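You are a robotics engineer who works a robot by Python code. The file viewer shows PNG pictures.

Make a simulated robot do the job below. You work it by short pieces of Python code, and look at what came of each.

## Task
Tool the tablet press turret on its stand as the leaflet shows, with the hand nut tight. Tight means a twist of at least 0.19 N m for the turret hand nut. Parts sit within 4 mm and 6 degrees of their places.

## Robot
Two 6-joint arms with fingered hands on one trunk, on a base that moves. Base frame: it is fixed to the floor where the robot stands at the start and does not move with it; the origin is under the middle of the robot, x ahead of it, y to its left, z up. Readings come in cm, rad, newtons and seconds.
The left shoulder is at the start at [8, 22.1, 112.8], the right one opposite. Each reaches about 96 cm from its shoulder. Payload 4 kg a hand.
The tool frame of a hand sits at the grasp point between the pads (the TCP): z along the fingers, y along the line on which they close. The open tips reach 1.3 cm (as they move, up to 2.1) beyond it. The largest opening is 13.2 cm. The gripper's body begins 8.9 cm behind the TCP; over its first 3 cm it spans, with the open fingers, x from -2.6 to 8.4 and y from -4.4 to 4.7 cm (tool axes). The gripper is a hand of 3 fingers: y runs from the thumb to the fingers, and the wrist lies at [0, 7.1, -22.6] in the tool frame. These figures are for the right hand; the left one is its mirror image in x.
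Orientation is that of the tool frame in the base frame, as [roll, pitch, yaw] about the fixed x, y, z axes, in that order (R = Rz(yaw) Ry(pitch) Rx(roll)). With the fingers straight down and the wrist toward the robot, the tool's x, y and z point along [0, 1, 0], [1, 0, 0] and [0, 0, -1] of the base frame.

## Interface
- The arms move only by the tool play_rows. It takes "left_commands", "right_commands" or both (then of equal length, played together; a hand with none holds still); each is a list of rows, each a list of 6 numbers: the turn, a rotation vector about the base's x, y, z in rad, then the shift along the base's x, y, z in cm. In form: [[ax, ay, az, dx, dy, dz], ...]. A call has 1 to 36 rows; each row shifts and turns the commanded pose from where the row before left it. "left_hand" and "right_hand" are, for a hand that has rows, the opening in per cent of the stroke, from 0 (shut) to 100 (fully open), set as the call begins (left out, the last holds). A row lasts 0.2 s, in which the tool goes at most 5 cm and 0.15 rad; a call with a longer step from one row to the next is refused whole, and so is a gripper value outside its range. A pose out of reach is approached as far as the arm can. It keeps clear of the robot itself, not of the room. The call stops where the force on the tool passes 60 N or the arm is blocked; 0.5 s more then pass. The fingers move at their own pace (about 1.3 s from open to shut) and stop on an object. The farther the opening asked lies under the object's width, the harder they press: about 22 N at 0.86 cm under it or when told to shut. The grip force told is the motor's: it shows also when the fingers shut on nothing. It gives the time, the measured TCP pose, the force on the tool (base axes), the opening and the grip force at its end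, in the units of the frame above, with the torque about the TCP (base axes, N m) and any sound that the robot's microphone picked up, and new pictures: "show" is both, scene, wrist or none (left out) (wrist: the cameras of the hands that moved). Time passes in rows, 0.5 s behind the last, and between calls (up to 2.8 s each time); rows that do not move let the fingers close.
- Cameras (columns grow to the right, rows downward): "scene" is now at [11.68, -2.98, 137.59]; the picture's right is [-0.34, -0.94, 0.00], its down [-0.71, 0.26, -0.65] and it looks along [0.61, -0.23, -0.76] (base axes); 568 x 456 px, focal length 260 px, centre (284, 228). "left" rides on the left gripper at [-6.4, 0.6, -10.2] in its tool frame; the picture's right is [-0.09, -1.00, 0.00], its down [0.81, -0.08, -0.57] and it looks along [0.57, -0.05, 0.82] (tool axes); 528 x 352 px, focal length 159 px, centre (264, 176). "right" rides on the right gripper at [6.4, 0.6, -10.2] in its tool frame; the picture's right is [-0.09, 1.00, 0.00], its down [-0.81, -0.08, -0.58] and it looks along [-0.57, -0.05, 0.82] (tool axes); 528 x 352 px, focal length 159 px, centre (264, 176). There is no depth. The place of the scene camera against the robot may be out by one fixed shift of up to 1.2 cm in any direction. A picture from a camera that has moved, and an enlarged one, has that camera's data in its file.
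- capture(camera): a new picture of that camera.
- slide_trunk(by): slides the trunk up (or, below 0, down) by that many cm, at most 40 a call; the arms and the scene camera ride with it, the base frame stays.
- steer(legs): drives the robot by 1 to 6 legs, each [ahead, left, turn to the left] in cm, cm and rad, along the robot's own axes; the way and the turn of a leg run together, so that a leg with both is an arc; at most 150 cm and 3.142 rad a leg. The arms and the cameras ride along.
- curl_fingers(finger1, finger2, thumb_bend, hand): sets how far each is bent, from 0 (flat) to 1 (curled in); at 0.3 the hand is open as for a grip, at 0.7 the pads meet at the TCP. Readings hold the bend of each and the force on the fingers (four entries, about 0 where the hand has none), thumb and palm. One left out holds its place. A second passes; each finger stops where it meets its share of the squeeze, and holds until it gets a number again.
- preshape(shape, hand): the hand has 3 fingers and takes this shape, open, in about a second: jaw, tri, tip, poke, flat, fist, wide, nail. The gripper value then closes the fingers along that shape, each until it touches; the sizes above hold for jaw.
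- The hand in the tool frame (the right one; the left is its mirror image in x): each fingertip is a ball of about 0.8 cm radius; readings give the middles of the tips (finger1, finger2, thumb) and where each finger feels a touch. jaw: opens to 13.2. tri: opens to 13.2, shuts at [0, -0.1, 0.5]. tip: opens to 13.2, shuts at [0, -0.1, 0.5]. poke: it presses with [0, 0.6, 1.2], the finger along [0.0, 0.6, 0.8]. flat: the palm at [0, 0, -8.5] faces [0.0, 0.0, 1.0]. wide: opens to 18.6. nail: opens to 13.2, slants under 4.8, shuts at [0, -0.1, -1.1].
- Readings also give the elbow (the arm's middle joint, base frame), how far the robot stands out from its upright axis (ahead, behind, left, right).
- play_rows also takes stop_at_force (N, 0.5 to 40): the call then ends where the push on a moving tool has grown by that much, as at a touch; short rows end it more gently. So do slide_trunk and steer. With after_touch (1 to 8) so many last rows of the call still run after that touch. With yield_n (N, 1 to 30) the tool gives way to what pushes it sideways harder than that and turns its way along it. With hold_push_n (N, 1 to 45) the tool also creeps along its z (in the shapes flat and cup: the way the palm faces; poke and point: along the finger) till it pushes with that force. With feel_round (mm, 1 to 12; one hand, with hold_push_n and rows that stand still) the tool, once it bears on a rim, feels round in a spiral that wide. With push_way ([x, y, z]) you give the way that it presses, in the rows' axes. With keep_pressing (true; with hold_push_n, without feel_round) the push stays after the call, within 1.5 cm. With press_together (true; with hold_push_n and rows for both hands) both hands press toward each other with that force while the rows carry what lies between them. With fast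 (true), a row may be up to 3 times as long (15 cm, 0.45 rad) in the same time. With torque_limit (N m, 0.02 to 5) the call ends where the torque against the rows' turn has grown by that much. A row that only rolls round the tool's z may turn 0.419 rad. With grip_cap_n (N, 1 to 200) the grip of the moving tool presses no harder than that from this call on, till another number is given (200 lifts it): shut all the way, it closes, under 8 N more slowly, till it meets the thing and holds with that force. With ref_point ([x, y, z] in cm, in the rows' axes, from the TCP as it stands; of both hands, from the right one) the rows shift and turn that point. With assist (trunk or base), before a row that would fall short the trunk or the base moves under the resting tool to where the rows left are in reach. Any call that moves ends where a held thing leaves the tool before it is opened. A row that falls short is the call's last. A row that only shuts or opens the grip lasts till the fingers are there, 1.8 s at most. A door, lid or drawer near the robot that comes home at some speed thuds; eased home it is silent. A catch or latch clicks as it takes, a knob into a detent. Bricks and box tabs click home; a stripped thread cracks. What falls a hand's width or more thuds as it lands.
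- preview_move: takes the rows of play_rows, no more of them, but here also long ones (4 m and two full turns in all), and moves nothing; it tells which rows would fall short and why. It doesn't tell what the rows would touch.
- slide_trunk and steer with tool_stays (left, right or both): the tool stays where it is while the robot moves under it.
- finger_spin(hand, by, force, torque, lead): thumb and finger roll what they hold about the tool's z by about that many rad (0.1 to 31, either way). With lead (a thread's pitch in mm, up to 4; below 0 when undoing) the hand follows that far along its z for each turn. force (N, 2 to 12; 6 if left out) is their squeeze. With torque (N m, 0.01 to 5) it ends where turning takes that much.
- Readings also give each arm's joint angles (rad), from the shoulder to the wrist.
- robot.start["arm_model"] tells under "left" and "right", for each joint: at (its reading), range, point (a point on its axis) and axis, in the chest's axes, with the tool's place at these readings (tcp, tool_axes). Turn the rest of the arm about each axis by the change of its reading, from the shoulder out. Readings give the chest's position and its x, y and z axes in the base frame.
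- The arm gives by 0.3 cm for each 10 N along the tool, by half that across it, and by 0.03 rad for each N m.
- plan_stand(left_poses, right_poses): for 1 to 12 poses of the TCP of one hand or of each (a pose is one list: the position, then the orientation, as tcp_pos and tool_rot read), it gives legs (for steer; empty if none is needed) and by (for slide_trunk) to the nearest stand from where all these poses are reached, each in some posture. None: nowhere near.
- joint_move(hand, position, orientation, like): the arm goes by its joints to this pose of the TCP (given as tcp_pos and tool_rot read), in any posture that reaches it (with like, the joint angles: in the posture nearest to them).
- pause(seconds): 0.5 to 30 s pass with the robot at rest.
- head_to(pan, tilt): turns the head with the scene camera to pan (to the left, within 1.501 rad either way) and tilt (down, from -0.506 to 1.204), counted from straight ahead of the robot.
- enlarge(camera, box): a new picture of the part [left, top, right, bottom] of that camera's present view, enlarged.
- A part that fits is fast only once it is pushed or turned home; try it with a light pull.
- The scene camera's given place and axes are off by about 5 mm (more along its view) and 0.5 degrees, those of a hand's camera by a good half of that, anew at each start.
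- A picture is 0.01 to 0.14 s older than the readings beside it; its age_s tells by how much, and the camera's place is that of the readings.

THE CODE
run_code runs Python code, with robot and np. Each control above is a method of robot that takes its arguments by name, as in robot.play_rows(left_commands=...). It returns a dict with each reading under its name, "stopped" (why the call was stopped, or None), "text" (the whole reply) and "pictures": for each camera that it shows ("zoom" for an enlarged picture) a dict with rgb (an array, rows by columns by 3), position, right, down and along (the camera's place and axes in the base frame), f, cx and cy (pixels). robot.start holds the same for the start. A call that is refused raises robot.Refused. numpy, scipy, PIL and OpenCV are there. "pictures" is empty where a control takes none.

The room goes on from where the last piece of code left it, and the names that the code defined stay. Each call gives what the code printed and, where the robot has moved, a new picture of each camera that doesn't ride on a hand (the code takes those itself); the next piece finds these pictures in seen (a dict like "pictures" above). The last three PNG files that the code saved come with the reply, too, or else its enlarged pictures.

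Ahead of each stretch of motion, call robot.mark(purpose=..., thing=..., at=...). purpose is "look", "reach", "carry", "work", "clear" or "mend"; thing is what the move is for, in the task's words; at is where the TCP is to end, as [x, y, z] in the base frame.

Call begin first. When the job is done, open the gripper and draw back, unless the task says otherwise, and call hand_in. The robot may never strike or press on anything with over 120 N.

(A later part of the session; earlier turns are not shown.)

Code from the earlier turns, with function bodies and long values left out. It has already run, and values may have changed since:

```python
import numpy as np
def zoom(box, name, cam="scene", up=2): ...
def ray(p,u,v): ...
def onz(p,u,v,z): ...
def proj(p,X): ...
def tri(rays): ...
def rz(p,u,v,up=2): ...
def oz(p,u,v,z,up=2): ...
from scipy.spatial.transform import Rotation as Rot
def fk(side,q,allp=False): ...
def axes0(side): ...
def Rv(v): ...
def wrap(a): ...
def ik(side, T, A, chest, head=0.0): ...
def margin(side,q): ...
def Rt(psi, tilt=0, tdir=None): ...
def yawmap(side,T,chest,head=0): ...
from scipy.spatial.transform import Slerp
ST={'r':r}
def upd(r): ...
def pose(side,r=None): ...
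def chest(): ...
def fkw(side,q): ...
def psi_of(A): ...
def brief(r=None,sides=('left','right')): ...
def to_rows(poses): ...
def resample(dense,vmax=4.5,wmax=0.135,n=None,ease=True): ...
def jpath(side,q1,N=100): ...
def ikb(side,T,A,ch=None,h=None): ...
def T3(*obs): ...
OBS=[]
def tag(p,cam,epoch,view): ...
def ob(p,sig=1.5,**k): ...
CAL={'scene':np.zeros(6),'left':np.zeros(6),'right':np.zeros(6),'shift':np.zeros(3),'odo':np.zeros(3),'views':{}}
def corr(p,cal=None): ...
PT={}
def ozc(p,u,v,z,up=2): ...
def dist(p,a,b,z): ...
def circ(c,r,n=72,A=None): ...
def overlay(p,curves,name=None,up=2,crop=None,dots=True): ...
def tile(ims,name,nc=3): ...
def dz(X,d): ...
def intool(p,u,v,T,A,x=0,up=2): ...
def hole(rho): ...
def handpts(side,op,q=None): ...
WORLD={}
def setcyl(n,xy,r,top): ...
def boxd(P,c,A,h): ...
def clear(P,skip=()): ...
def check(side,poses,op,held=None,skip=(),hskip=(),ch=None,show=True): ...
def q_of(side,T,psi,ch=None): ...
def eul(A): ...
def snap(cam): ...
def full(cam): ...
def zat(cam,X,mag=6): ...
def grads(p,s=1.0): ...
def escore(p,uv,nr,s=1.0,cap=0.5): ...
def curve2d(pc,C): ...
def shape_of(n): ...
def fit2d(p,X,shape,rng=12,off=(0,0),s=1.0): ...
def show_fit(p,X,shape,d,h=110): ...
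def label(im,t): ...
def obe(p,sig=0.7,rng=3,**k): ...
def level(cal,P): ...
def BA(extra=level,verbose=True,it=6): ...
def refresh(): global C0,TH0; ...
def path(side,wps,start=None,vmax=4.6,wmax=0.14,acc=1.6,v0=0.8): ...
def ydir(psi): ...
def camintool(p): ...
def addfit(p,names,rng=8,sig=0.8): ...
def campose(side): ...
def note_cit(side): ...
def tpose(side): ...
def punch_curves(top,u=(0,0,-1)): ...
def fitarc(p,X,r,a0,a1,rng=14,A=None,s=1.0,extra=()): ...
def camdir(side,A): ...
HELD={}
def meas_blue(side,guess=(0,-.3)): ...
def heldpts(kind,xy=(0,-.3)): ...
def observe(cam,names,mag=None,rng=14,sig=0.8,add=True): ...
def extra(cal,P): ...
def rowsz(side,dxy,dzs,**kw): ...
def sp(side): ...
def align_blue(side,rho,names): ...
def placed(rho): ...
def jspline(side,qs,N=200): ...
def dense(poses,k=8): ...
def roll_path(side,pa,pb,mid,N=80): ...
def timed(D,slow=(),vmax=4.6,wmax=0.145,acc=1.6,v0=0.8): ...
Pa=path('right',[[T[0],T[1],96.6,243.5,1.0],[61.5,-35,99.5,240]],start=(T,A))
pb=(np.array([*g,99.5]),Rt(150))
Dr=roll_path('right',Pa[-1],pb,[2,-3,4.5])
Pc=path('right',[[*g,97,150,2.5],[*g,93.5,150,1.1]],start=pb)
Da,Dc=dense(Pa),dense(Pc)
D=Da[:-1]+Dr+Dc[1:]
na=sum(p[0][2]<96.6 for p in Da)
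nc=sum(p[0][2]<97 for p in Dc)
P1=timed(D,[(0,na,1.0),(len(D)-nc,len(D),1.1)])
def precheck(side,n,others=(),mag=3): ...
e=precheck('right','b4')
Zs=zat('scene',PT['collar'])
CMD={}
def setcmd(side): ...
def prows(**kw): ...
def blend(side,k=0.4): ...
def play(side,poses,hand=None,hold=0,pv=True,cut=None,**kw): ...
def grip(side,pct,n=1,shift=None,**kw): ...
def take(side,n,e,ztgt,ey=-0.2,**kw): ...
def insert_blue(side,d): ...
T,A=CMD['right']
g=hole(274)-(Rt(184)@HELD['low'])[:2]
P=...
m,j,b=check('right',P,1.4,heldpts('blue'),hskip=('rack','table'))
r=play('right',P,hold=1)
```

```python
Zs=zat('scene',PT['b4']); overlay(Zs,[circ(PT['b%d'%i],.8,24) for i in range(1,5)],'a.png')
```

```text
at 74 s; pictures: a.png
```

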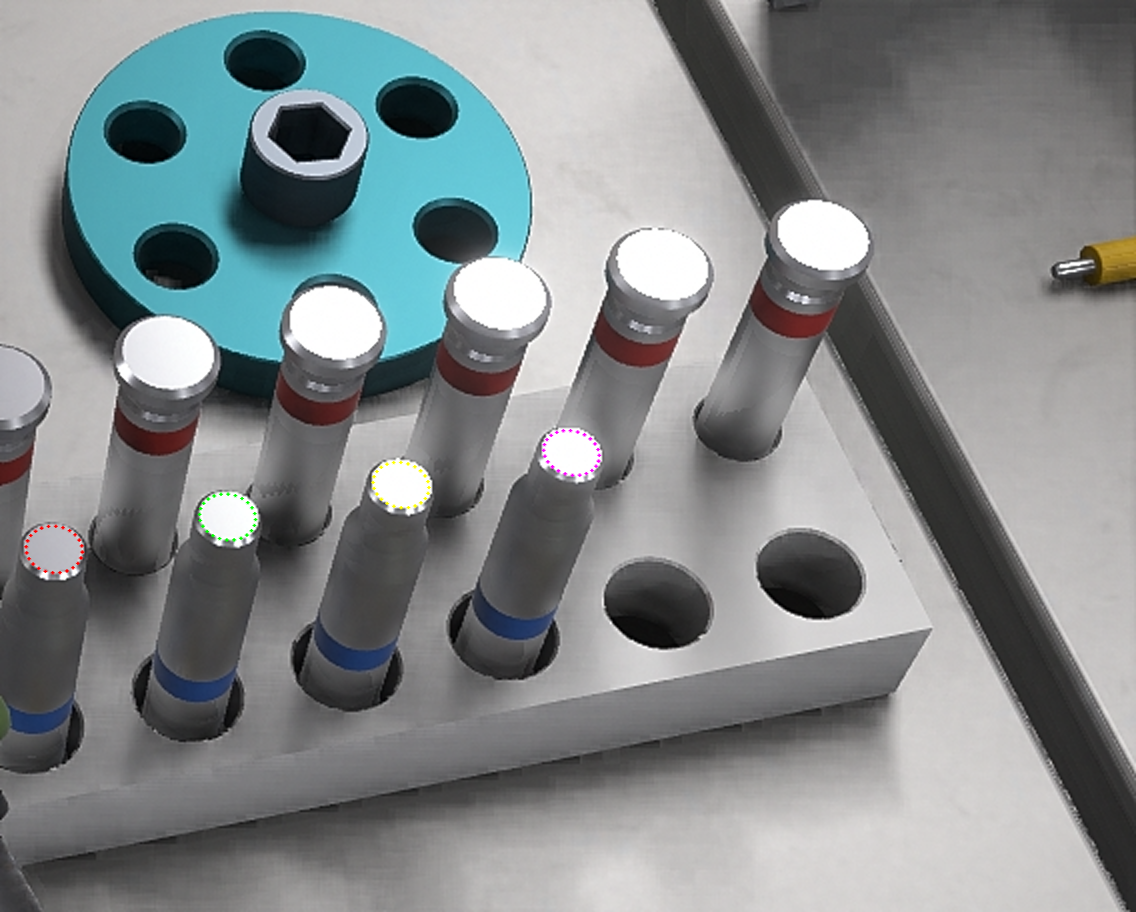

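```python
def firm(side,thr=9,lo=0.6):
    for k in range(4):
        r=ST['r']; ff=r[side+'_finger forces']
        if ff[4]>=thr and ff[0]+ff[1]>=thr and r[side+'_opening']>lo: return r
        if k==3 or r[side+'_opening']<=lo: break
        r=prows(**{side+'_commands':[[0]*6]*2}); print('  wait',r[side+'_finger forces'],r[side+'_opening'])
    raise RuntimeError('no firm grip')
def take(side,n,e,ztgt,ey=-0.2,lo=0.6,**kw):
    T,A=tpose(side); sh=A@np.array([e[0] if abs(e[0])>0.12 else 0,(e[1]-ey) if abs(e[1]-ey)>0.2 else 0,(e[2]-ztgt) if abs(e[2]-ztgt)>0.2 else 0])
    r=grip(side,0,n=6,shift=sh,**kw) if np.abs(sh).max()>0 else grip(side,0,n=3,**kw)
    r=firm(side,lo=lo)
    for k in (n,n+'b'): WORLD.pop(k,None)
    return r
setcyl('b4',PT['b4'],.95,94.0); setcyl('b4b',PT['b4'],1.27,92.0)
g=PT['b4'][:2]+0.2*ydir(150)
P1=path('right',[[56,-42,98.5,175],[61,-59,98.3,153],[*g,96.6,150,2.2],[*g,93.5,150,1.1]],start=CMD['right'])
m,j,b=check('right',P1,3.6); assert m>0.05
robot.mark(purpose="mend", thing="blue punch", at=[*g,93.5])
r=play('right',P1,hand=27)
e=precheck('right','b4')
```

```text
right n 14 margin 0.16@3 jump 0.09 [('b4', 0.7, 12), ('b4b', 0.74, 13), ('b3b', 1.26, 13), ('b3', 1.27, 13), ('r4', 1.3, 13), ('r5', 1.9, 13)]
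   meas-cmd [-0.02 -0.15  0.05] [-0.004  0.001  0.004]
t 77.5 stopped None chest [3.34, -29.34, 144.73]
  right [ 62.26 -62.74  93.67] psi 150.3 z [ 0.    -0.005 -1.   ] F [-0.3, 0.4, 0.6] M [-0.02, 0.02, -0.02] open 3.6 grip 0.1 q [0.178, 0.216, 0.0, 1.681, -0.236, -1.234, -2.794]
tcp [ 62.22 -62.87  93.55] b4 in tool [-0.11 -0.17 -0.44] [[1.18, 2.51, 0.57], [-1.22, 2.71, 0.51], [0.0, -2.68, 0.36]]
at 77 s; pictures: scene, a.png
```

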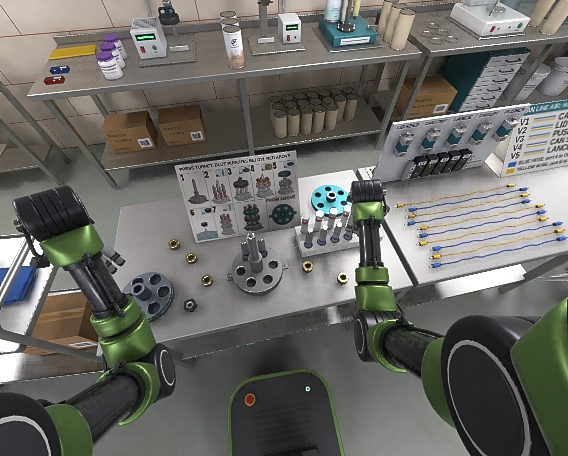

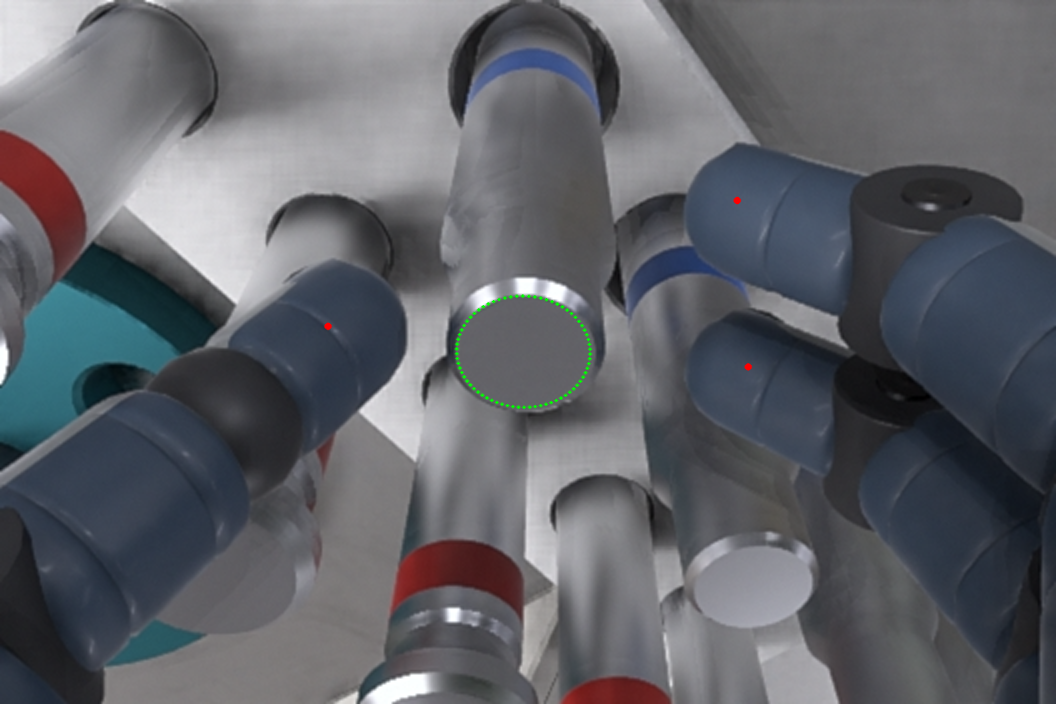

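```python
def grasp_blue(side,n,e):
    r=take(side,n,e,-0.5); T,A=tpose(side); HELD['low']=np.array([0,-.45,12.1]); HELD['ztop']=float((A.T@(PT[n]-T))[2]); return CMD[side]
T,A=grasp_blue('right','b4',e)
g=hole(274)-(Rt(184)@HELD['low'])[:2]
P=path('right',[[T[0],T[1],95.5,150,1.0],[T[0],T[1],98.2,150,1.8],[58,-61,99.5,153],[56.2,-52,99.5,162],[55.6,-41,98.8,176,3.5],[*g,97.6,184,1.8]],start=(T,A))
m,j,b=check('right',P,1.4,heldpts('blue'),hskip=('rack','table')); assert m>0.05
robot.mark(purpose="carry", thing="blue punch", at=[*g,94.3])
r=play('right',P,hold=1); print(r['right_fingertips'],r['right_finger forces'])
d=align_blue('right',274,['h213'])
```

```text
meas-cmd [0.07 0.02 0.05] [-0.003 -0.     0.004]
t 79.7 stopped None chest [3.36, -29.34, 144.73]
  right [ 62.3  -62.81  93.59] psi 150.3 z [ 0.    -0.005 -1.   ] F [0.4, 1.1, -0.2] M [0.04, 0.04, 0.03] open 1.23 grip 18.9 q [0.18, 0.216, 0.0, 1.679, -0.236, -1.232, -2.794]
  tips [[1.29, 0.58, 0.5], [-1.21, 0.78, 0.56], [-0.01, -1.73, 0.32]] ff [7.1, 8.4, 0.0, 0.1, 14.6, 0.1]
right n 17 margin 0.14@6 jump 0.11 [('h:stand', 0.4, 16), ('b3', 1.38, 0), ('b3b', 1.51, 0), ('r4', 1.87, 0), ('h:b3b', 1.89, 6), ('h:collar', 2.0, 16)]
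   meas-cmd [0.   0.11 0.11] [ 0.002  0.001 -0.003]
t 83.5 stopped None chest [3.35, -29.25, 144.65]
  right [ 54.94 -33.41  97.51] psi 183.8 z [-0.001  0.004 -1.   ] F [-0.3, 0.1, -4.8] M [-0.03, 0.04, -0.01] open 1.12 grip 21.8 q [-0.44, 0.12, 0.0, 1.929, -0.243, -1.388, -2.798]
[[1.18, 0.6, 0.52], [-1.21, 0.78, 0.56], [-0.01, -1.73, 0.32]] [10.5, 13.2, 0.1, 0.1, 18.6, 0.0]
view [-0.001 -0.    -0.     0.018 -0.066 -0.026]
top in tool [-0.08 -0.1  -0.42] head in tool [-0.04 -0.57 12.2 ]
hole - head [-0.07 -0.12 -1.82]
at 84 s; pictures: scene, a.png, b.png
```

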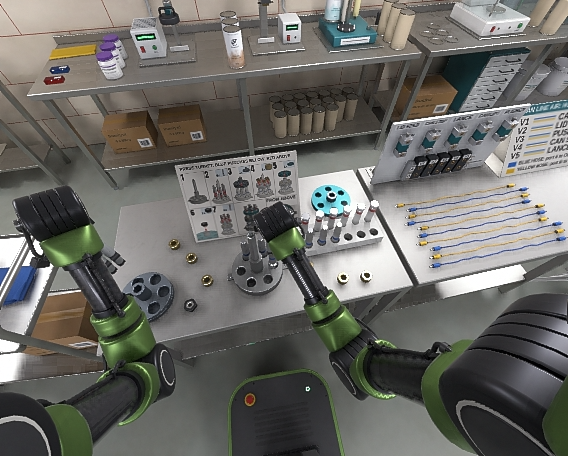

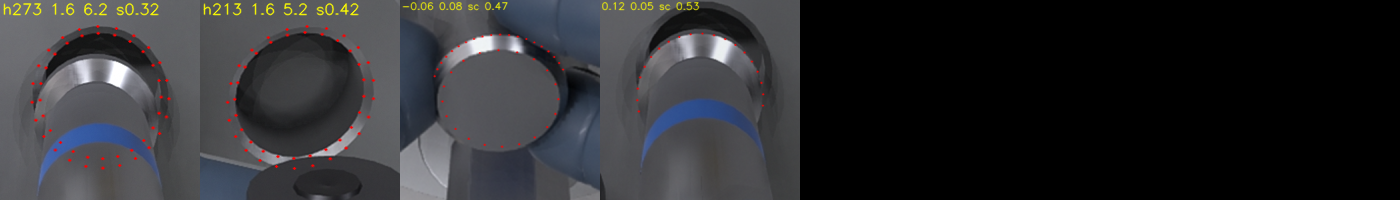

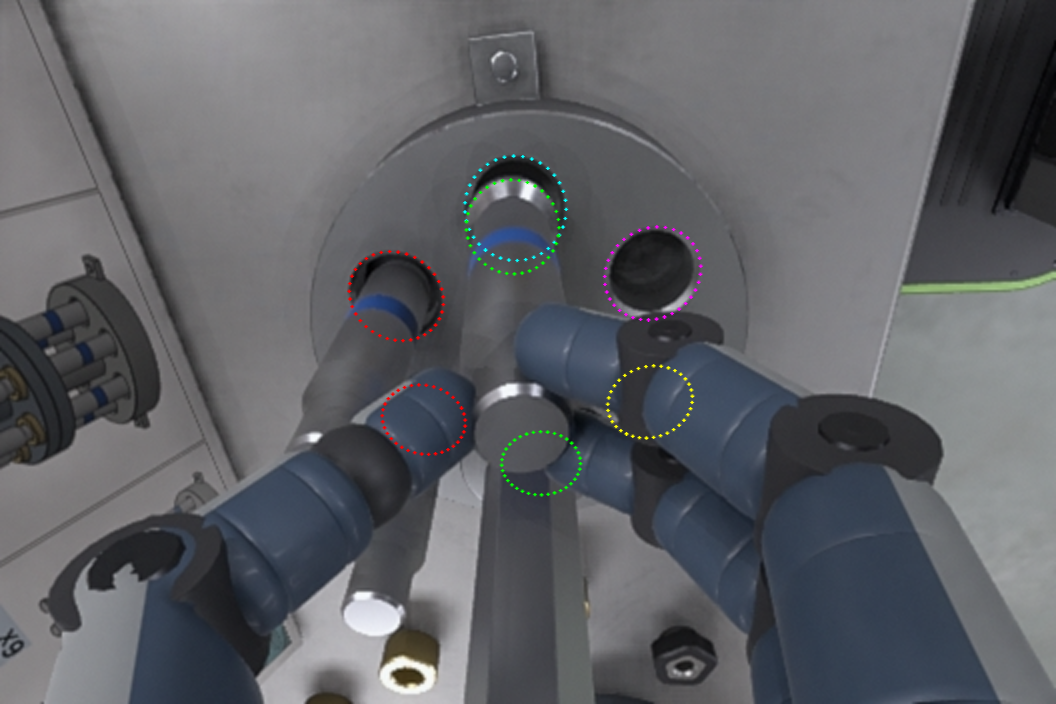

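```python
def seated_blue(side):
    T,A=tpose(side); ztop=T[2]-HELD['ztop']; print('top at %.2f'%ztop); assert 94.3<ztop<95.15 and ST['r'][side+'_wrist_force'][2]>-4
r=insert_blue('right',d); seated_blue('right'); placed(274)
T,A=CMD['right']
g=PT['b3'][:2]+0.2*ydir(150)
P1=path('right',[[T[0],T[1],96.6,184,1.0],[56.5,-41,98.6,175],[60.5,-54,98.3,153],[*g,96.6,150,2.2],[*g,93.5,150,1.1]],start=CMD['right'])
m,j,b=check('right',P1,3.6); assert m>0.05
robot.mark(purpose="clear", thing="blue punch", at=[T[0],T[1],96.6])
r=grip('right',27)
robot.mark(purpose="reach", thing="blue punch", at=[*g,93.5])
r=play('right',P1)
e=precheck('right','b3')
Zs=zat('scene',PT['collar']); overlay(Zs,[circ([*hole(k),94.8],.8,24) for k in (34,334,274)],'b.png')
```

```text
t 86.8 stopped stopped in row 14 (right hand): the force on the tool changed by as much as was asked; the commanded pose now lies on the row's line, as far along as the tool got chest [3.35, -29.25, 144.64]
  right [ 54.97 -33.47  94.37] psi 183.8 z [-0.001  0.004 -1.   ] F [0.2, 0.7, -3.5] M [-0.01, 0.03, -0.02] open 1.22 grip 22.1 q [-0.436, 0.093, 0.0, 1.862, -0.244, -1.297, -2.779]
  ff [10.9, 15.0, 0.1, 0.0, 20.3, 0.0] tips [[1.25, 0.45, 0.42], [-1.21, 0.78, 0.56], [-0.01, -1.73, 0.32]] 17
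top at 94.73
right n 15 margin 0.18@5 jump 0.09 [('B274', 0.53, 1), ('B274b', 0.62, 0), ('b3', 0.76, 13), ('b3b', 0.78, 14), ('b2b', 1.26, 14), ('b2', 1.28, 14)]
   meas-cmd [-0.05 -0.03 -0.07] [-0.    -0.001  0.001]
t 88.3 stopped None chest [3.3, -29.3, 144.71]
  right [ 55.   -33.52  94.24] psi 183.8 z [ 0.001  0.004 -1.   ] F [-0.2, 0.5, 0.2] M [-0.05, 0.02, 0.01] open 3.66 grip 0.0 q [-0.435, 0.091, 0.0, 1.861, -0.244, -1.293, -2.779]
  tips [[1.23, 2.6, 0.52], [-1.2, 2.61, 0.47], [-0.08, -2.79, 0.39]] ff [0.1, 0.0, 0.1, 0.0, 0.0, 0.0]
   meas-cmd [-0.18 -0.02  0.02] [-0.001  0.002  0.008]
t 91.7 stopped None chest [3.32, -29.38, 144.74]
  right [ 61.86 -57.37  93.5 ] psi 150.4 z [-0.001  0.    -1.   ] F [-0.5, -0.1, -1.0] M [-0.02, 0.01, 0.0] open 3.61 grip 0.0 q [0.065, 0.19, 0.0, 1.716, -0.302, -1.272, -2.69]
tcp [ 61.71 -57.53  93.52] b3 in tool [-0.01 -0.27 -0.47] [[1.23, 2.6, 0.52], [-1.2, 2.61, 0.47], [0.05, -2.67, 0.46]]
at 92 s; pictures: scene, a.png, b.png
```

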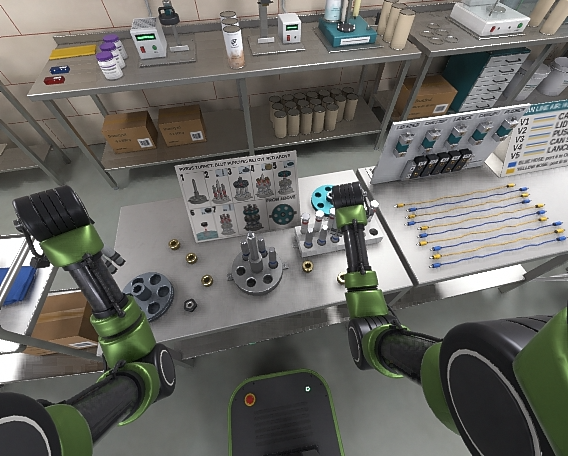

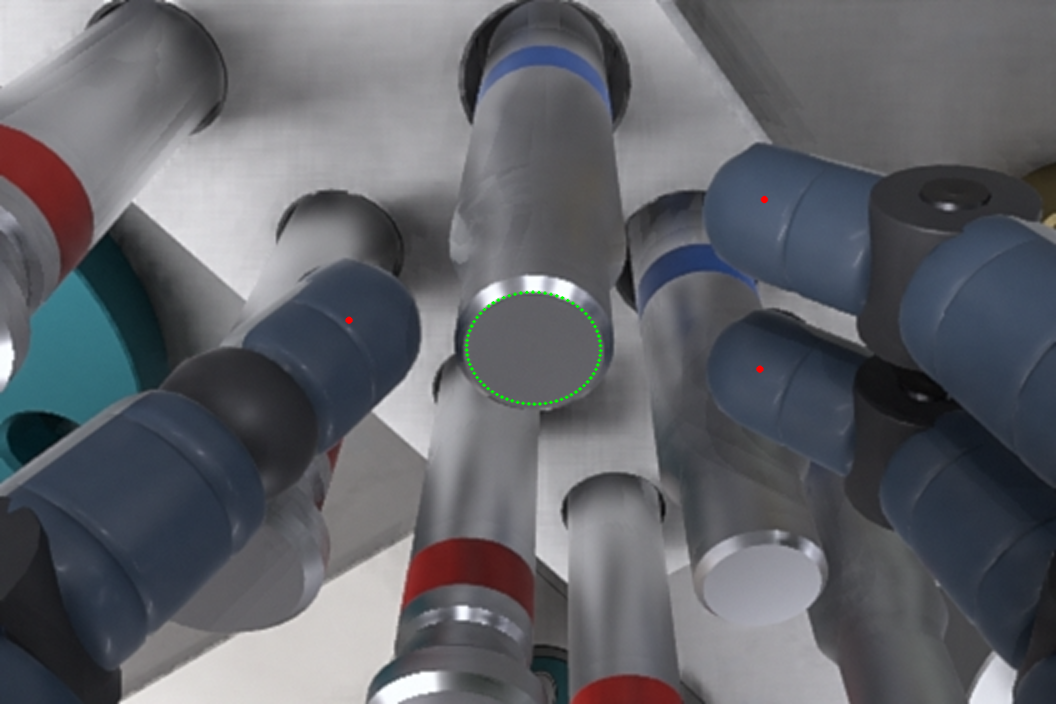

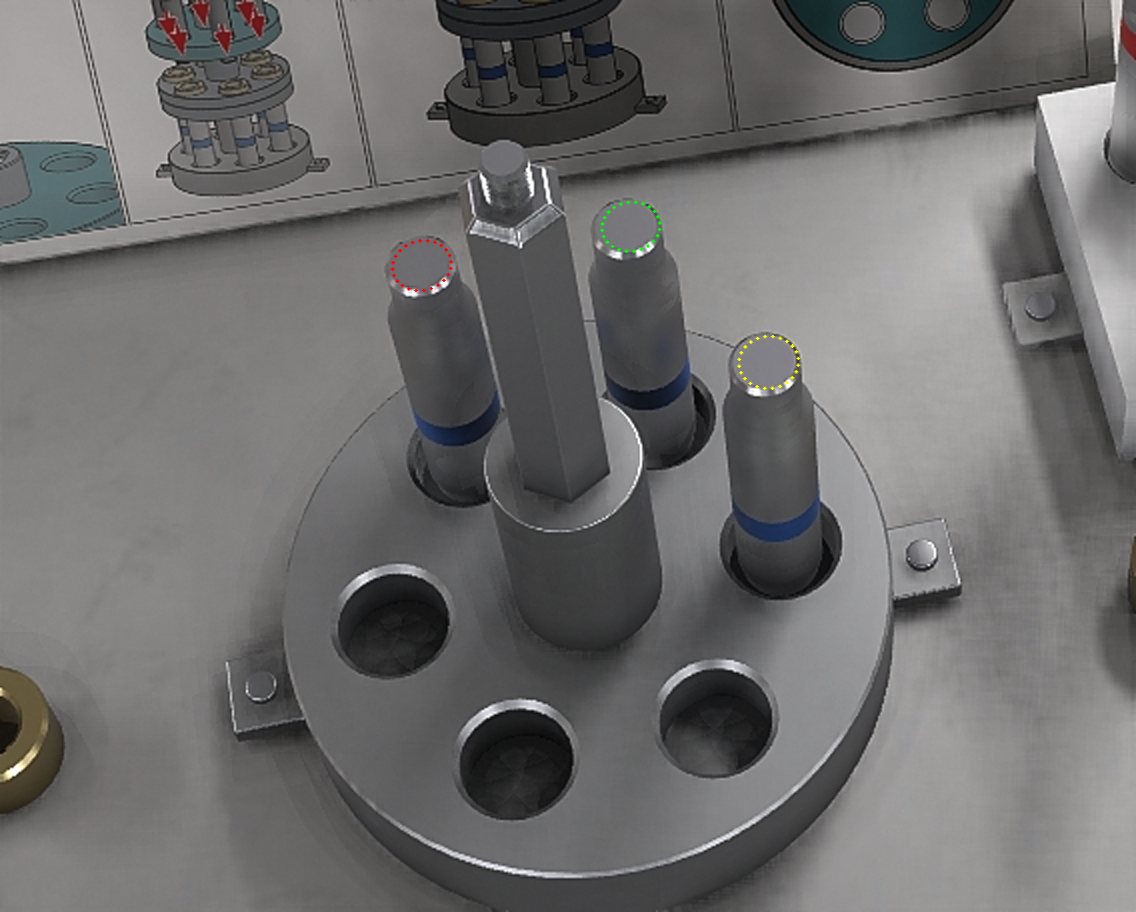

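```python
T,A=grasp_blue('right','b3',e)
HELD['low']=np.array([0,-.55,12.1])
g=hole(214)-(Rt(138)@HELD['low'])[:2]
P=path('right',[[T[0],T[1],95.5,150,1.0],[T[0],T[1],98.2,150,1.8],[57.3,-55.5,99.4,150],[52,-46,99.2,147],[49.3,-37,98.3,142,3.5],[*g,97.6,138,1.8]],start=(T,A))
m,j,b=check('right',P,1.4,heldpts('blue'),hskip=('rack','table')); assert m>0.05
robot.mark(purpose="carry", thing="blue punch", at=[*g,94.3])
r=play('right',P,hold=1); print(r['right_fingertips'],r['right_finger forces'])
d=align_blue('right',214,['h153','dL1'])
```

```text
meas-cmd [-0.18  0.04  0.  ] [0.002 0.004 0.003]
t 94.5 stopped None chest [3.37, -29.4, 144.73]
  right [ 61.81 -57.49  93.5 ] psi 150.4 z [-0.004  0.002 -1.   ] F [-0.9, -0.3, 0.2] M [0.02, 0.01, 0.02] open 1.22 grip 22.4 q [0.066, 0.188, 0.0, 1.716, -0.3, -1.272, -2.69]
  tips [[1.17, 0.62, 0.49], [-1.2, 0.58, 0.47], [0.03, -1.9, 0.35]] ff [9.6, 10.0, 0.1, 0.0, 18.8, 0.1]
right n 16 margin 0.20@15 jump 0.12 [('h:stand', 0.4, 15), ('b2', 1.37, 0), ('b2b', 1.47, 0), ('r3', 1.88, 0), ('hex', 2.02, 15), ('h:b2b', 2.05, 5)]
   meas-cmd [-0.   -0.02  0.12] [-0.003 -0.001  0.001]
t 98.6 stopped None chest [3.44, -29.18, 144.68]
  right [ 49.86 -30.51  97.78] psi 138.0 z [ 0.002 -0.003 -1.   ] F [0.6, 0.0, -5.0] M [0.03, -0.03, 0.04] open 1.18 grip 21.6 q [-0.649, 0.157, 0.0, 1.883, -0.712, -1.813, -2.011]
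[[1.17, 0.62, 0.49], [-1.19, 0.66, 0.54], [0.03, -1.9, 0.35]] [10.9, 11.4, 0.0, 0.1, 18.8, 0.0]
view [-0.    -0.    -0.004  0.005 -0.039 -0.031]
top in tool [ 0.02 -0.22 -0.48] head in tool [-0.02 -0.73 12.14]
hole - head [-0.12  0.25 -1.89]
at 99 s; pictures: scene, a.png, b.png
```

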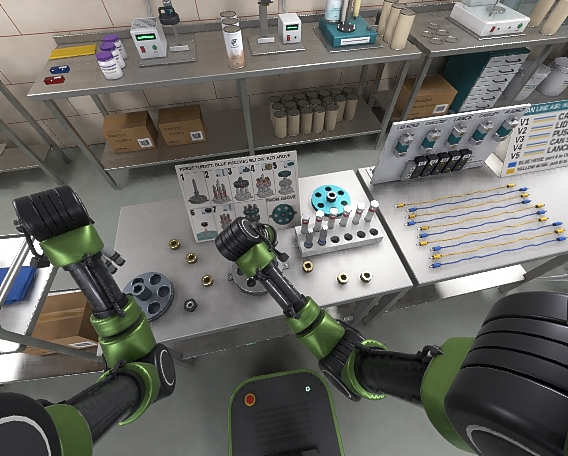

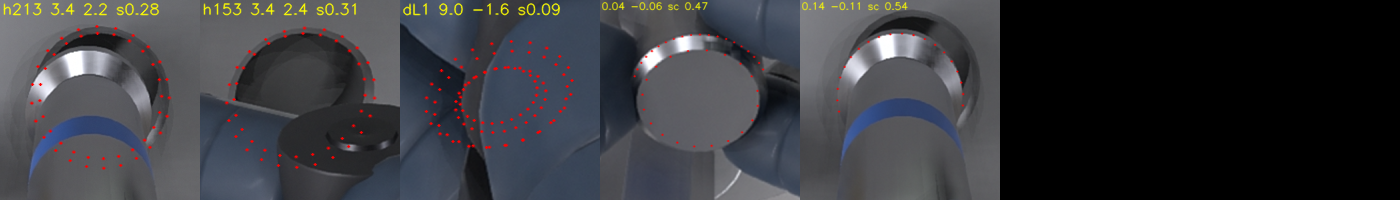

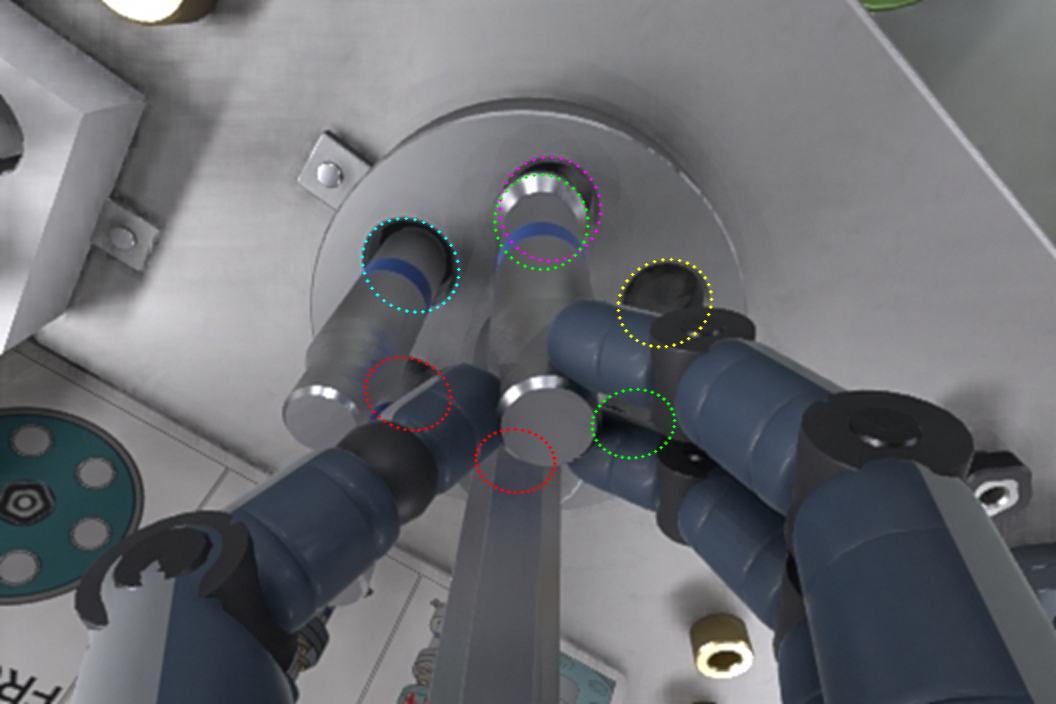

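```python
OBS.pop()
def observe(cam,names,mag=None,rng=14,sig=0.8,add=True,thr=0.22):
    ims=[]; D={}
    for n in names:
        p=full(cam); X=PT[n]; sh=shape_of(n); dist_=np.linalg.norm(X-p['position']); m=mag or min(6,max(2,0.25*p['rgb'].shape[0]/(p['f']*max(r for h,r in sh)/dist_)))
        u,v=proj(corr(p),X)
        if not(3<u<p['rgb'].shape[1]-3 and 3<v<p['rgb'].shape[0]-3): continue
        z=zat(cam,X,m); uv,d,sc=fit2d(z,X,sh,rng); D[n]=(z,uv,d,sc)
        if add and sc>thr: OBS.append((n,z,uv[0],uv[1],sig))
        ims.append(label(show_fit(z,X,sh,d,100),'%s %.1f %.1f s%.2f'%(n,*d,sc)))
    observe.D=D
    return ims
d=align_blue('right',214,[]) 
r=insert_blue('right',d); seated_blue('right'); placed(214)
T,A=CMD['right']
PR=path('right',[[T[0],T[1],96.6,138,1.0],[47.5,-38,98.6,136],[48,-60,99,130],[48,-72,99,126]],start=CMD['right'])
check('right',PR,3.6)
note_cit('left'); setcmd('left')
g=PT['b1'][:2]+0.2*ydir(168)
PL=path('left',[[52,-12,111.5,205],[57,-36,110,176],[*g,101,168,3],[*g,97.5,168,2]],start=CMD['left'])
check('left',PL,3.6);
```

```text
view [-0.001 -0.    -0.     0.01  -0.044 -0.019]
top in tool [ 0.01 -0.21 -0.48] head in tool [-0.02 -0.71 12.14]
hole - head [-0.11  0.25 -1.89]
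t 101.8 stopped stopped in row 14 (right hand): the force on the tool changed by as much as was asked; the commanded pose now lies on the row's line, as far along as the tool got chest [3.44, -29.19, 144.67]
  right [ 49.76 -30.26  94.34] psi 138.0 z [ 0.002 -0.003 -1.   ] F [-0.2, 0.0, -3.2] M [0.0, 0.0, -0.03] open 1.17 grip 22.0 q [-0.656, 0.131, 0.0, 1.813, -0.702, -1.745, -1.944]
  ff [11.6, 12.1, 0.0, 0.0, 20.2, 0.0] tips [[1.17, 0.62, 0.49], [-1.19, 0.66, 0.54], [0.03, -1.9, 0.35]] 17
top at 94.81
right n 15 margin 0.19@4 jump 0.14 [('B214', 0.22, 1), ('B214b', 0.43, 0), ('hex', 1.28, 0), ('B274', 1.37, 0), ('B274b', 1.93, 0), ('thread', 2.08, 0)]
left n 20 margin 0.09@2 jump 0.11 [('b1', 2.55, 19), ('r1', 2.77, 19), ('thread', 3.2, 9), ('r2', 4.25, 19), ('b2', 4.26, 19), ('hex', 4.27, 10)]
at 102 s; pictures: scene, a.png, b.png
```

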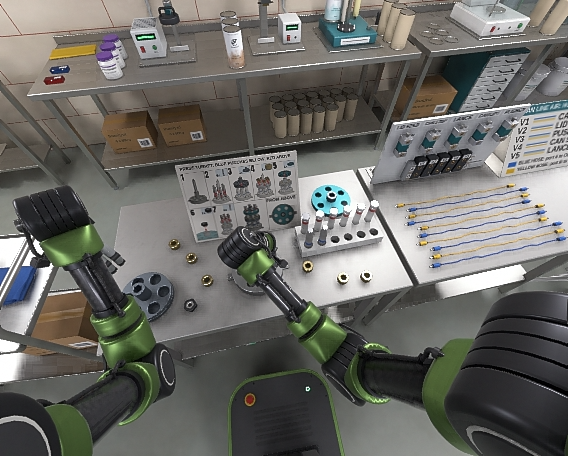

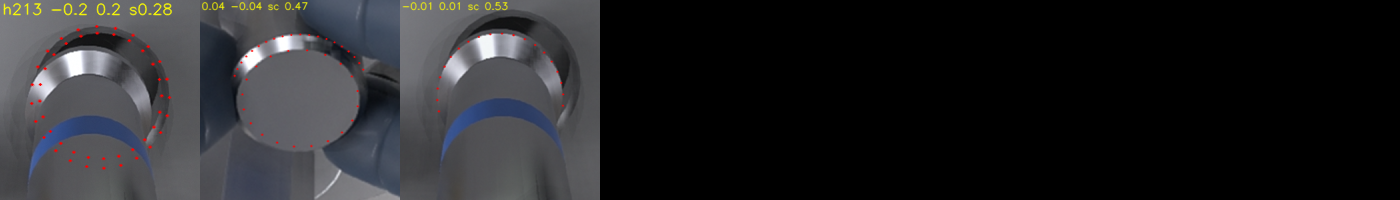

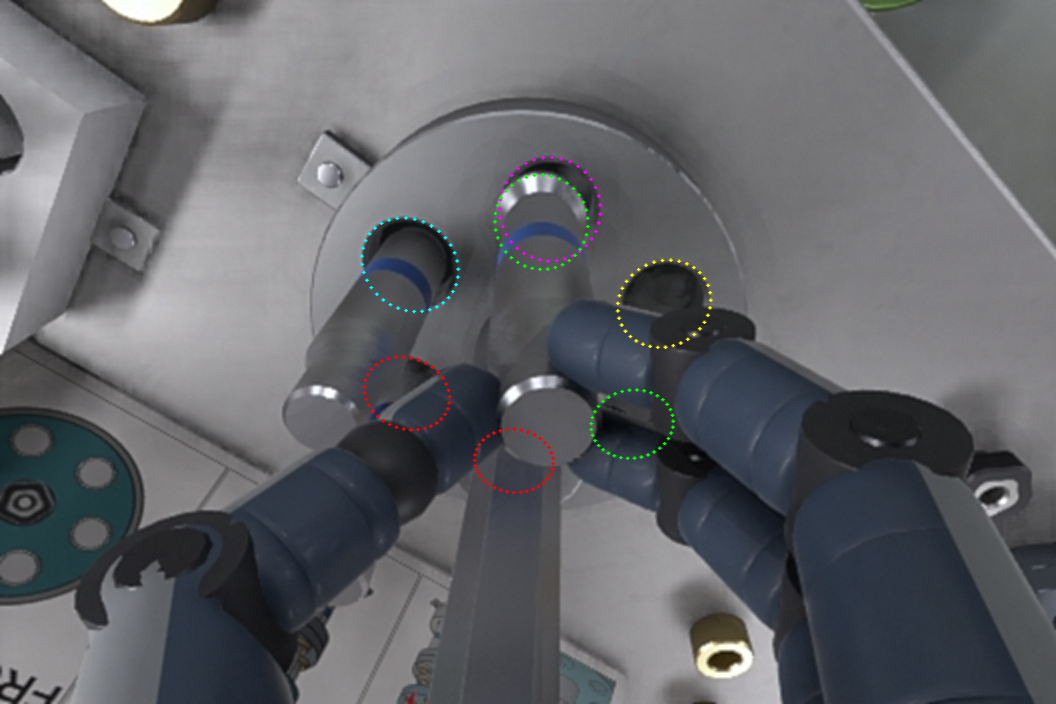

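```python
def armpts(side,T,A,op=3.6):
    H=handpts(side,op); P=np.c_[H[:,:3]@A.T+T,H[:,3]]; J=fkw(side,ikb(side,T,A))[2]
    return np.r_[P,[list(J[3]*(1-t)+J[5]*t)+[6] for t in np.linspace(0,1,7)],[list(J[1]*(1-t)+J[3]*t)+[6.5] for t in np.linspace(0,1,7)]]
def pad(P,pre,n): P=[P[0]]*pre+list(P); return P+[P[-1]]*(n-len(P))
def armgap(PLs,PRs):
    g=[]
    for a,b in zip(PLs,PRs):
        X=armpts('left',*a); Y=armpts('right',*b); g.append((np.linalg.norm(X[:,None,:3]-Y[None,:,:3],axis=2)-X[:,None,3]-Y[None,:,3]).min())
    return min(g),int(np.argmin(g))
def play2(PL,PR,preL=0,preR=0,hold=0,**kw):
    n=max(len(PL)+preL,len(PR)+preR)+hold; PL=pad(PL,preL,n); PR=pad(PR,preR,n); gp=armgap(PL,PR); print('arm gap',gp,'rows',n-1); assert gp[0]>3
    rl,rr=to_rows(PL).tolist(),to_rows(PR).tolist()
    for i in range(0,n-1,36):
        a=dict(left_commands=rl[i:i+36],right_commands=rr[i:i+36]); t=robot.preview_move(**a)['text']
        if 'short' in t: print(t); raise RuntimeError('preview')
        r=prows(**a,**(kw if i==0 else {}))
        if r['stopped']: brief(); raise RuntimeError('stopped')
    brief(); blend('left'); blend('right'); return r
def release(side,rho,pct=27):
    T,A=CMD[side]; robot.mark(purpose="clear", thing="blue punch", at=[T[0],T[1],96.6]); r=grip(side,pct)
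    return hole(rho)+0.1*A[:2,1]
c=release('right',214)
PR=path('right',[[*c,95.4,138,.7],[*c,96.6,138,1.2],[47.5,-38,98.6,136],[48,-60,99,130],[48,-72,99,126]],start=CMD['right'])
m,j,b=check('right',PR,3.6); assert m>0.05
robot.mark(purpose="reach", thing="blue punch", at=[*g,93.5])
r=play2(PL,PR,preL=3,left_hand=27)
L2=full('left'); overlay(L2,[np.array([PT[n]]) for n in PT if n[0] in 'brdt' and n!='bH1'],'a.png',up=3)
```

```text
meas-cmd [-0.19 -0.01  0.02] [ 0.001 -0.    -0.001]
t 103.4 stopped None chest [3.33, -29.26, 144.84]
  right [ 49.67 -30.36  94.32] psi 138.0 z [ 0.003 -0.002 -1.   ] F [0.7, -0.3, 0.5] M [-0.02, 0.01, 0.0] open 3.69 grip 0.1 q [-0.658, 0.129, 0.0, 1.813, -0.703, -1.744, -1.941]
  tips [[1.18, 2.56, 0.55], [-1.22, 2.54, 0.49], [0.01, -2.78, 0.42]] ff [0.1, 0.0, 0.0, 0.0, 0.0, 0.1]
right n 15 margin 0.20@5 jump 0.14 [('B214', 0.22, 0), ('B214b', 0.43, 0), ('hex', 1.28, 0), ('B274', 1.32, 1), ('B274b', 1.89, 1), ('thread', 2.08, 0)]
arm gap (np.float64(11.051598381925498), 21) rows 22
   meas-cmd [-0.07 -0.33  0.02] [-0.006 -0.001 -0.   ]
   meas-cmd [-0.27 -0.03  0.06] [ 0.004 -0.    -0.004]
t 109.3 stopped None chest [3.32, -29.55, 144.75]
  left [ 61.24 -47.56  97.43] psi 168.1 z [ 0.001 -0.005 -1.   ] F [-0.4, 0.9, 0.5] M [0.02, 0.0, 0.0] open 3.65 grip 0.2 q [-0.737, 0.579, 0.0, 1.241, -0.346, -1.206, -2.599]
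  right [ 47.68 -71.89  99.01] psi 125.8 z [-0.     0.004 -1.   ] F [-0.3, -0.1, -0.6] M [-0.01, -0.01, -0.01] open 3.65 grip 0.1 q [0.436, 0.01, 0.0, 2.101, -0.323, -1.485, -2.7]
at 109 s; pictures: scene, a.png
```

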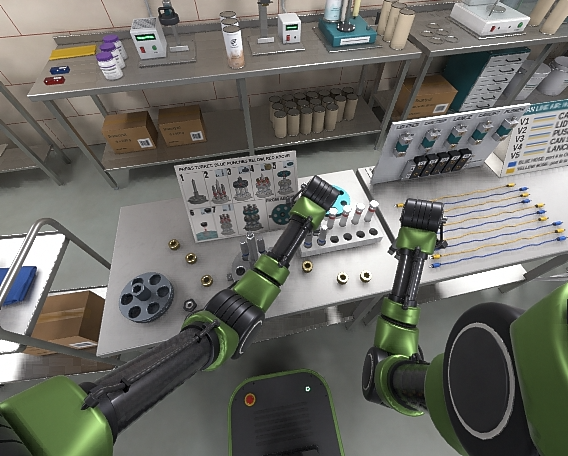

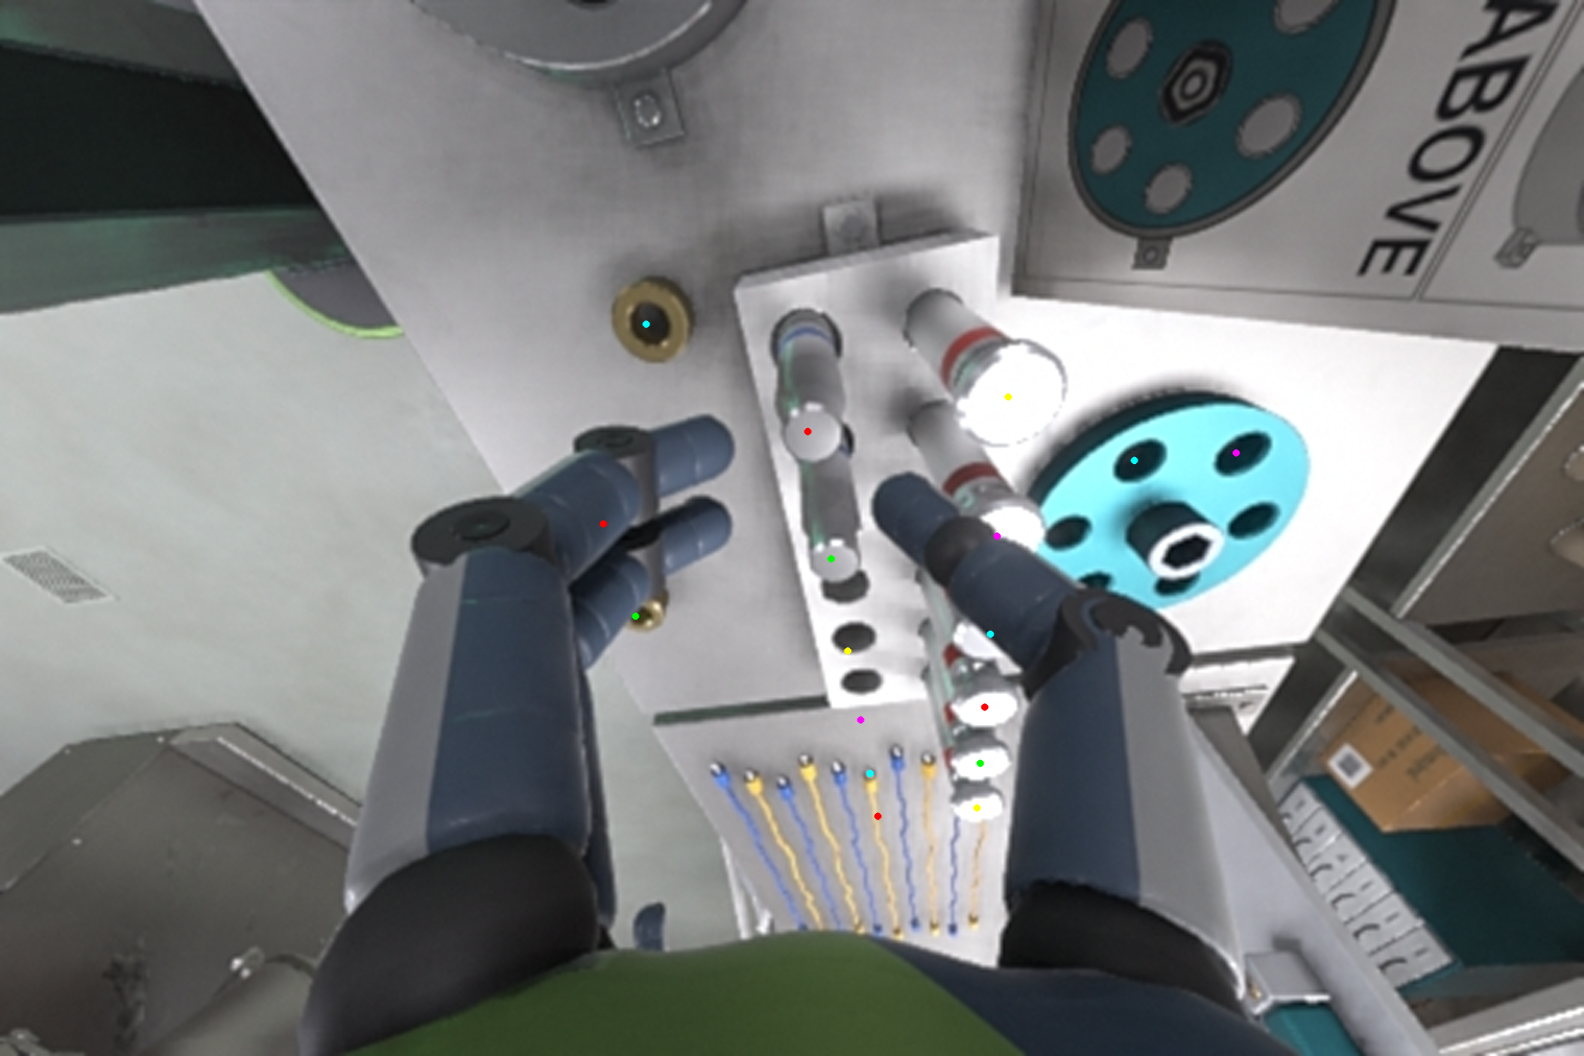

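```python
ims=observe('left',['b1','b2','r1','dR1','t1','t2','r5','r6'],rng=18,sig=1.0)
ims+=observe('right',['dR3','dR2','dR1','r6','r5','t2'],rng=18,sig=1.0)
ims+=observe('scene',['pA','pB','pD','pE','pF','hub','dL1','dL2','dL3','dR1','dR2','dR3'],rng=5,sig=0.7)
tile(ims,'a.png',8)
sd=BA(extra); refresh()
for n in ['b1','b2','hub','dR1','dR2','dR3','dL1']: print(n,PT[n].round(2),sd[n].round(2))
```

```text
scene [ 0.0035  0.0015  0.0048  0.4574 -0.0774  0.602 ] +- [0.001 0.001 0.001 0.135 0.272 0.297]
left [-0.0027 -0.003  -0.003  -0.1823 -0.0034 -0.1079] +- [0.002 0.002 0.002 0.081 0.142 0.191]
right [ 0.002   0.002  -0.0031 -0.0895  0.0461  0.1179] +- [0.001 0.001 0.001 0.053 0.135 0.187]
shift [-0.4677 -0.2269 -0.0849] +- [0.143 0.159 0.401]
chi2 107 310 outliers [('r@109.3', 't2', [0.6, 3.3])]
C0 [ 55.02 -27.59] TH0 33.93 R 5.807 z 83.83
b1 [ 61.36 -47.21  94.14] [0.04 0.05 0.23]
b2 [ 61.72 -52.39  94.15] [0.05 0.05 0.23]
hub [50.65 10.21 89.26] [0.07 0.07 0.23]
dR1 [ 53.76 -45.67  82.65] [0.04 0.04 0.23]
dR2 [ 47.47 -57.1   82.66] [0.05 0.05 0.23]
dR3 [ 46.96 -65.47  82.66] [0.05 0.05 0.23]
dL1 [53.71 -9.63 82.66] [0.05 0.05 0.23]
at 109 s; pictures: a.png
```

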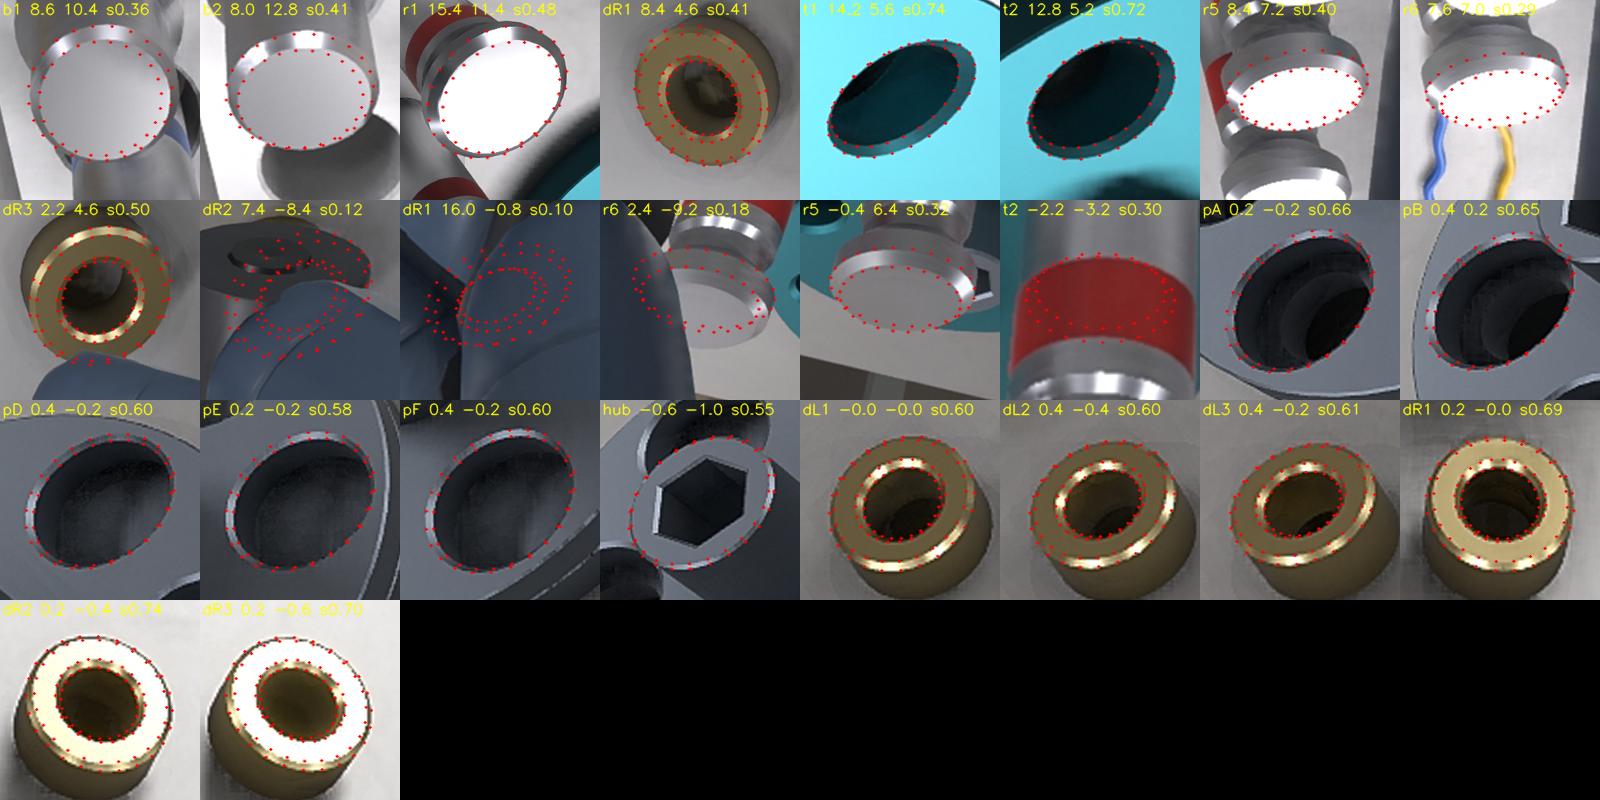

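```python
OBS[:]=[o for o in OBS if not(o[0]=='t2' and o[1]['view']=='r@109.3')]
sd=BA(extra,verbose=False); refresh(); print(PT['b1'],CAL['views'][full('left')['view']])
g=PT['b1'][:2]+0.2*ydir(168); zg=PT['b1'][2]-0.5
T,A=tpose('left'); v=CAL['views'][full('left')['view']]; T=T+v[3:]; Tc,Ac=CMD['left']; print(T,Tc)
CMD['left']=((T+Tc)/2,Ac)
P=path('left',[[*g,96,168,1.2],[*g,zg,168,1.1]],start=CMD['left'])
check('left',P,3.6)
r=play('left',P)
e=precheck('left','b1')
```

```text
C0 [ 55.02 -27.58] TH0 33.92 R 5.807 z 83.81
[ 61.34435571 -47.20530963  94.12776966] [-0.00020952  0.00175146 -0.00049005 -0.04540306  0.03398974 -0.05271775]
[ 61.05251848 -47.48794951  97.46838664] [ 61.13966246 -47.32108386  97.50844176]
left n 5 margin 0.40@0 jump 0.03 [('r1', 0.66, 4), ('b1', 0.73, 3), ('b1b', 0.84, 4), ('r2', 2.53, 4), ('b2b', 3.14, 4), ('b2', 3.3, 3)]
   meas-cmd [-0.13  0.13  0.25] [-0.005  0.001  0.001]
t 110.6 stopped None chest [3.33, -29.56, 144.75]
  left [ 61.16 -47.01  93.84] psi 168.1 z [-0.002 -0.005 -1.   ] F [-0.3, 0.6, -0.7] M [-0.01, -0.04, 0.0] open 3.65 grip 0.1 q [-0.73, 0.557, 0.0, 1.173, -0.356, -1.119, -2.571]
tcp [ 61.02 -47.04  93.88] b1 in tool [ 0.2  -0.41 -0.25] [[-1.14, 2.62, 0.58], [1.21, 2.62, 0.5], [0.02, -2.54, 0.36]]
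at 111 s; pictures: scene, a.png
```

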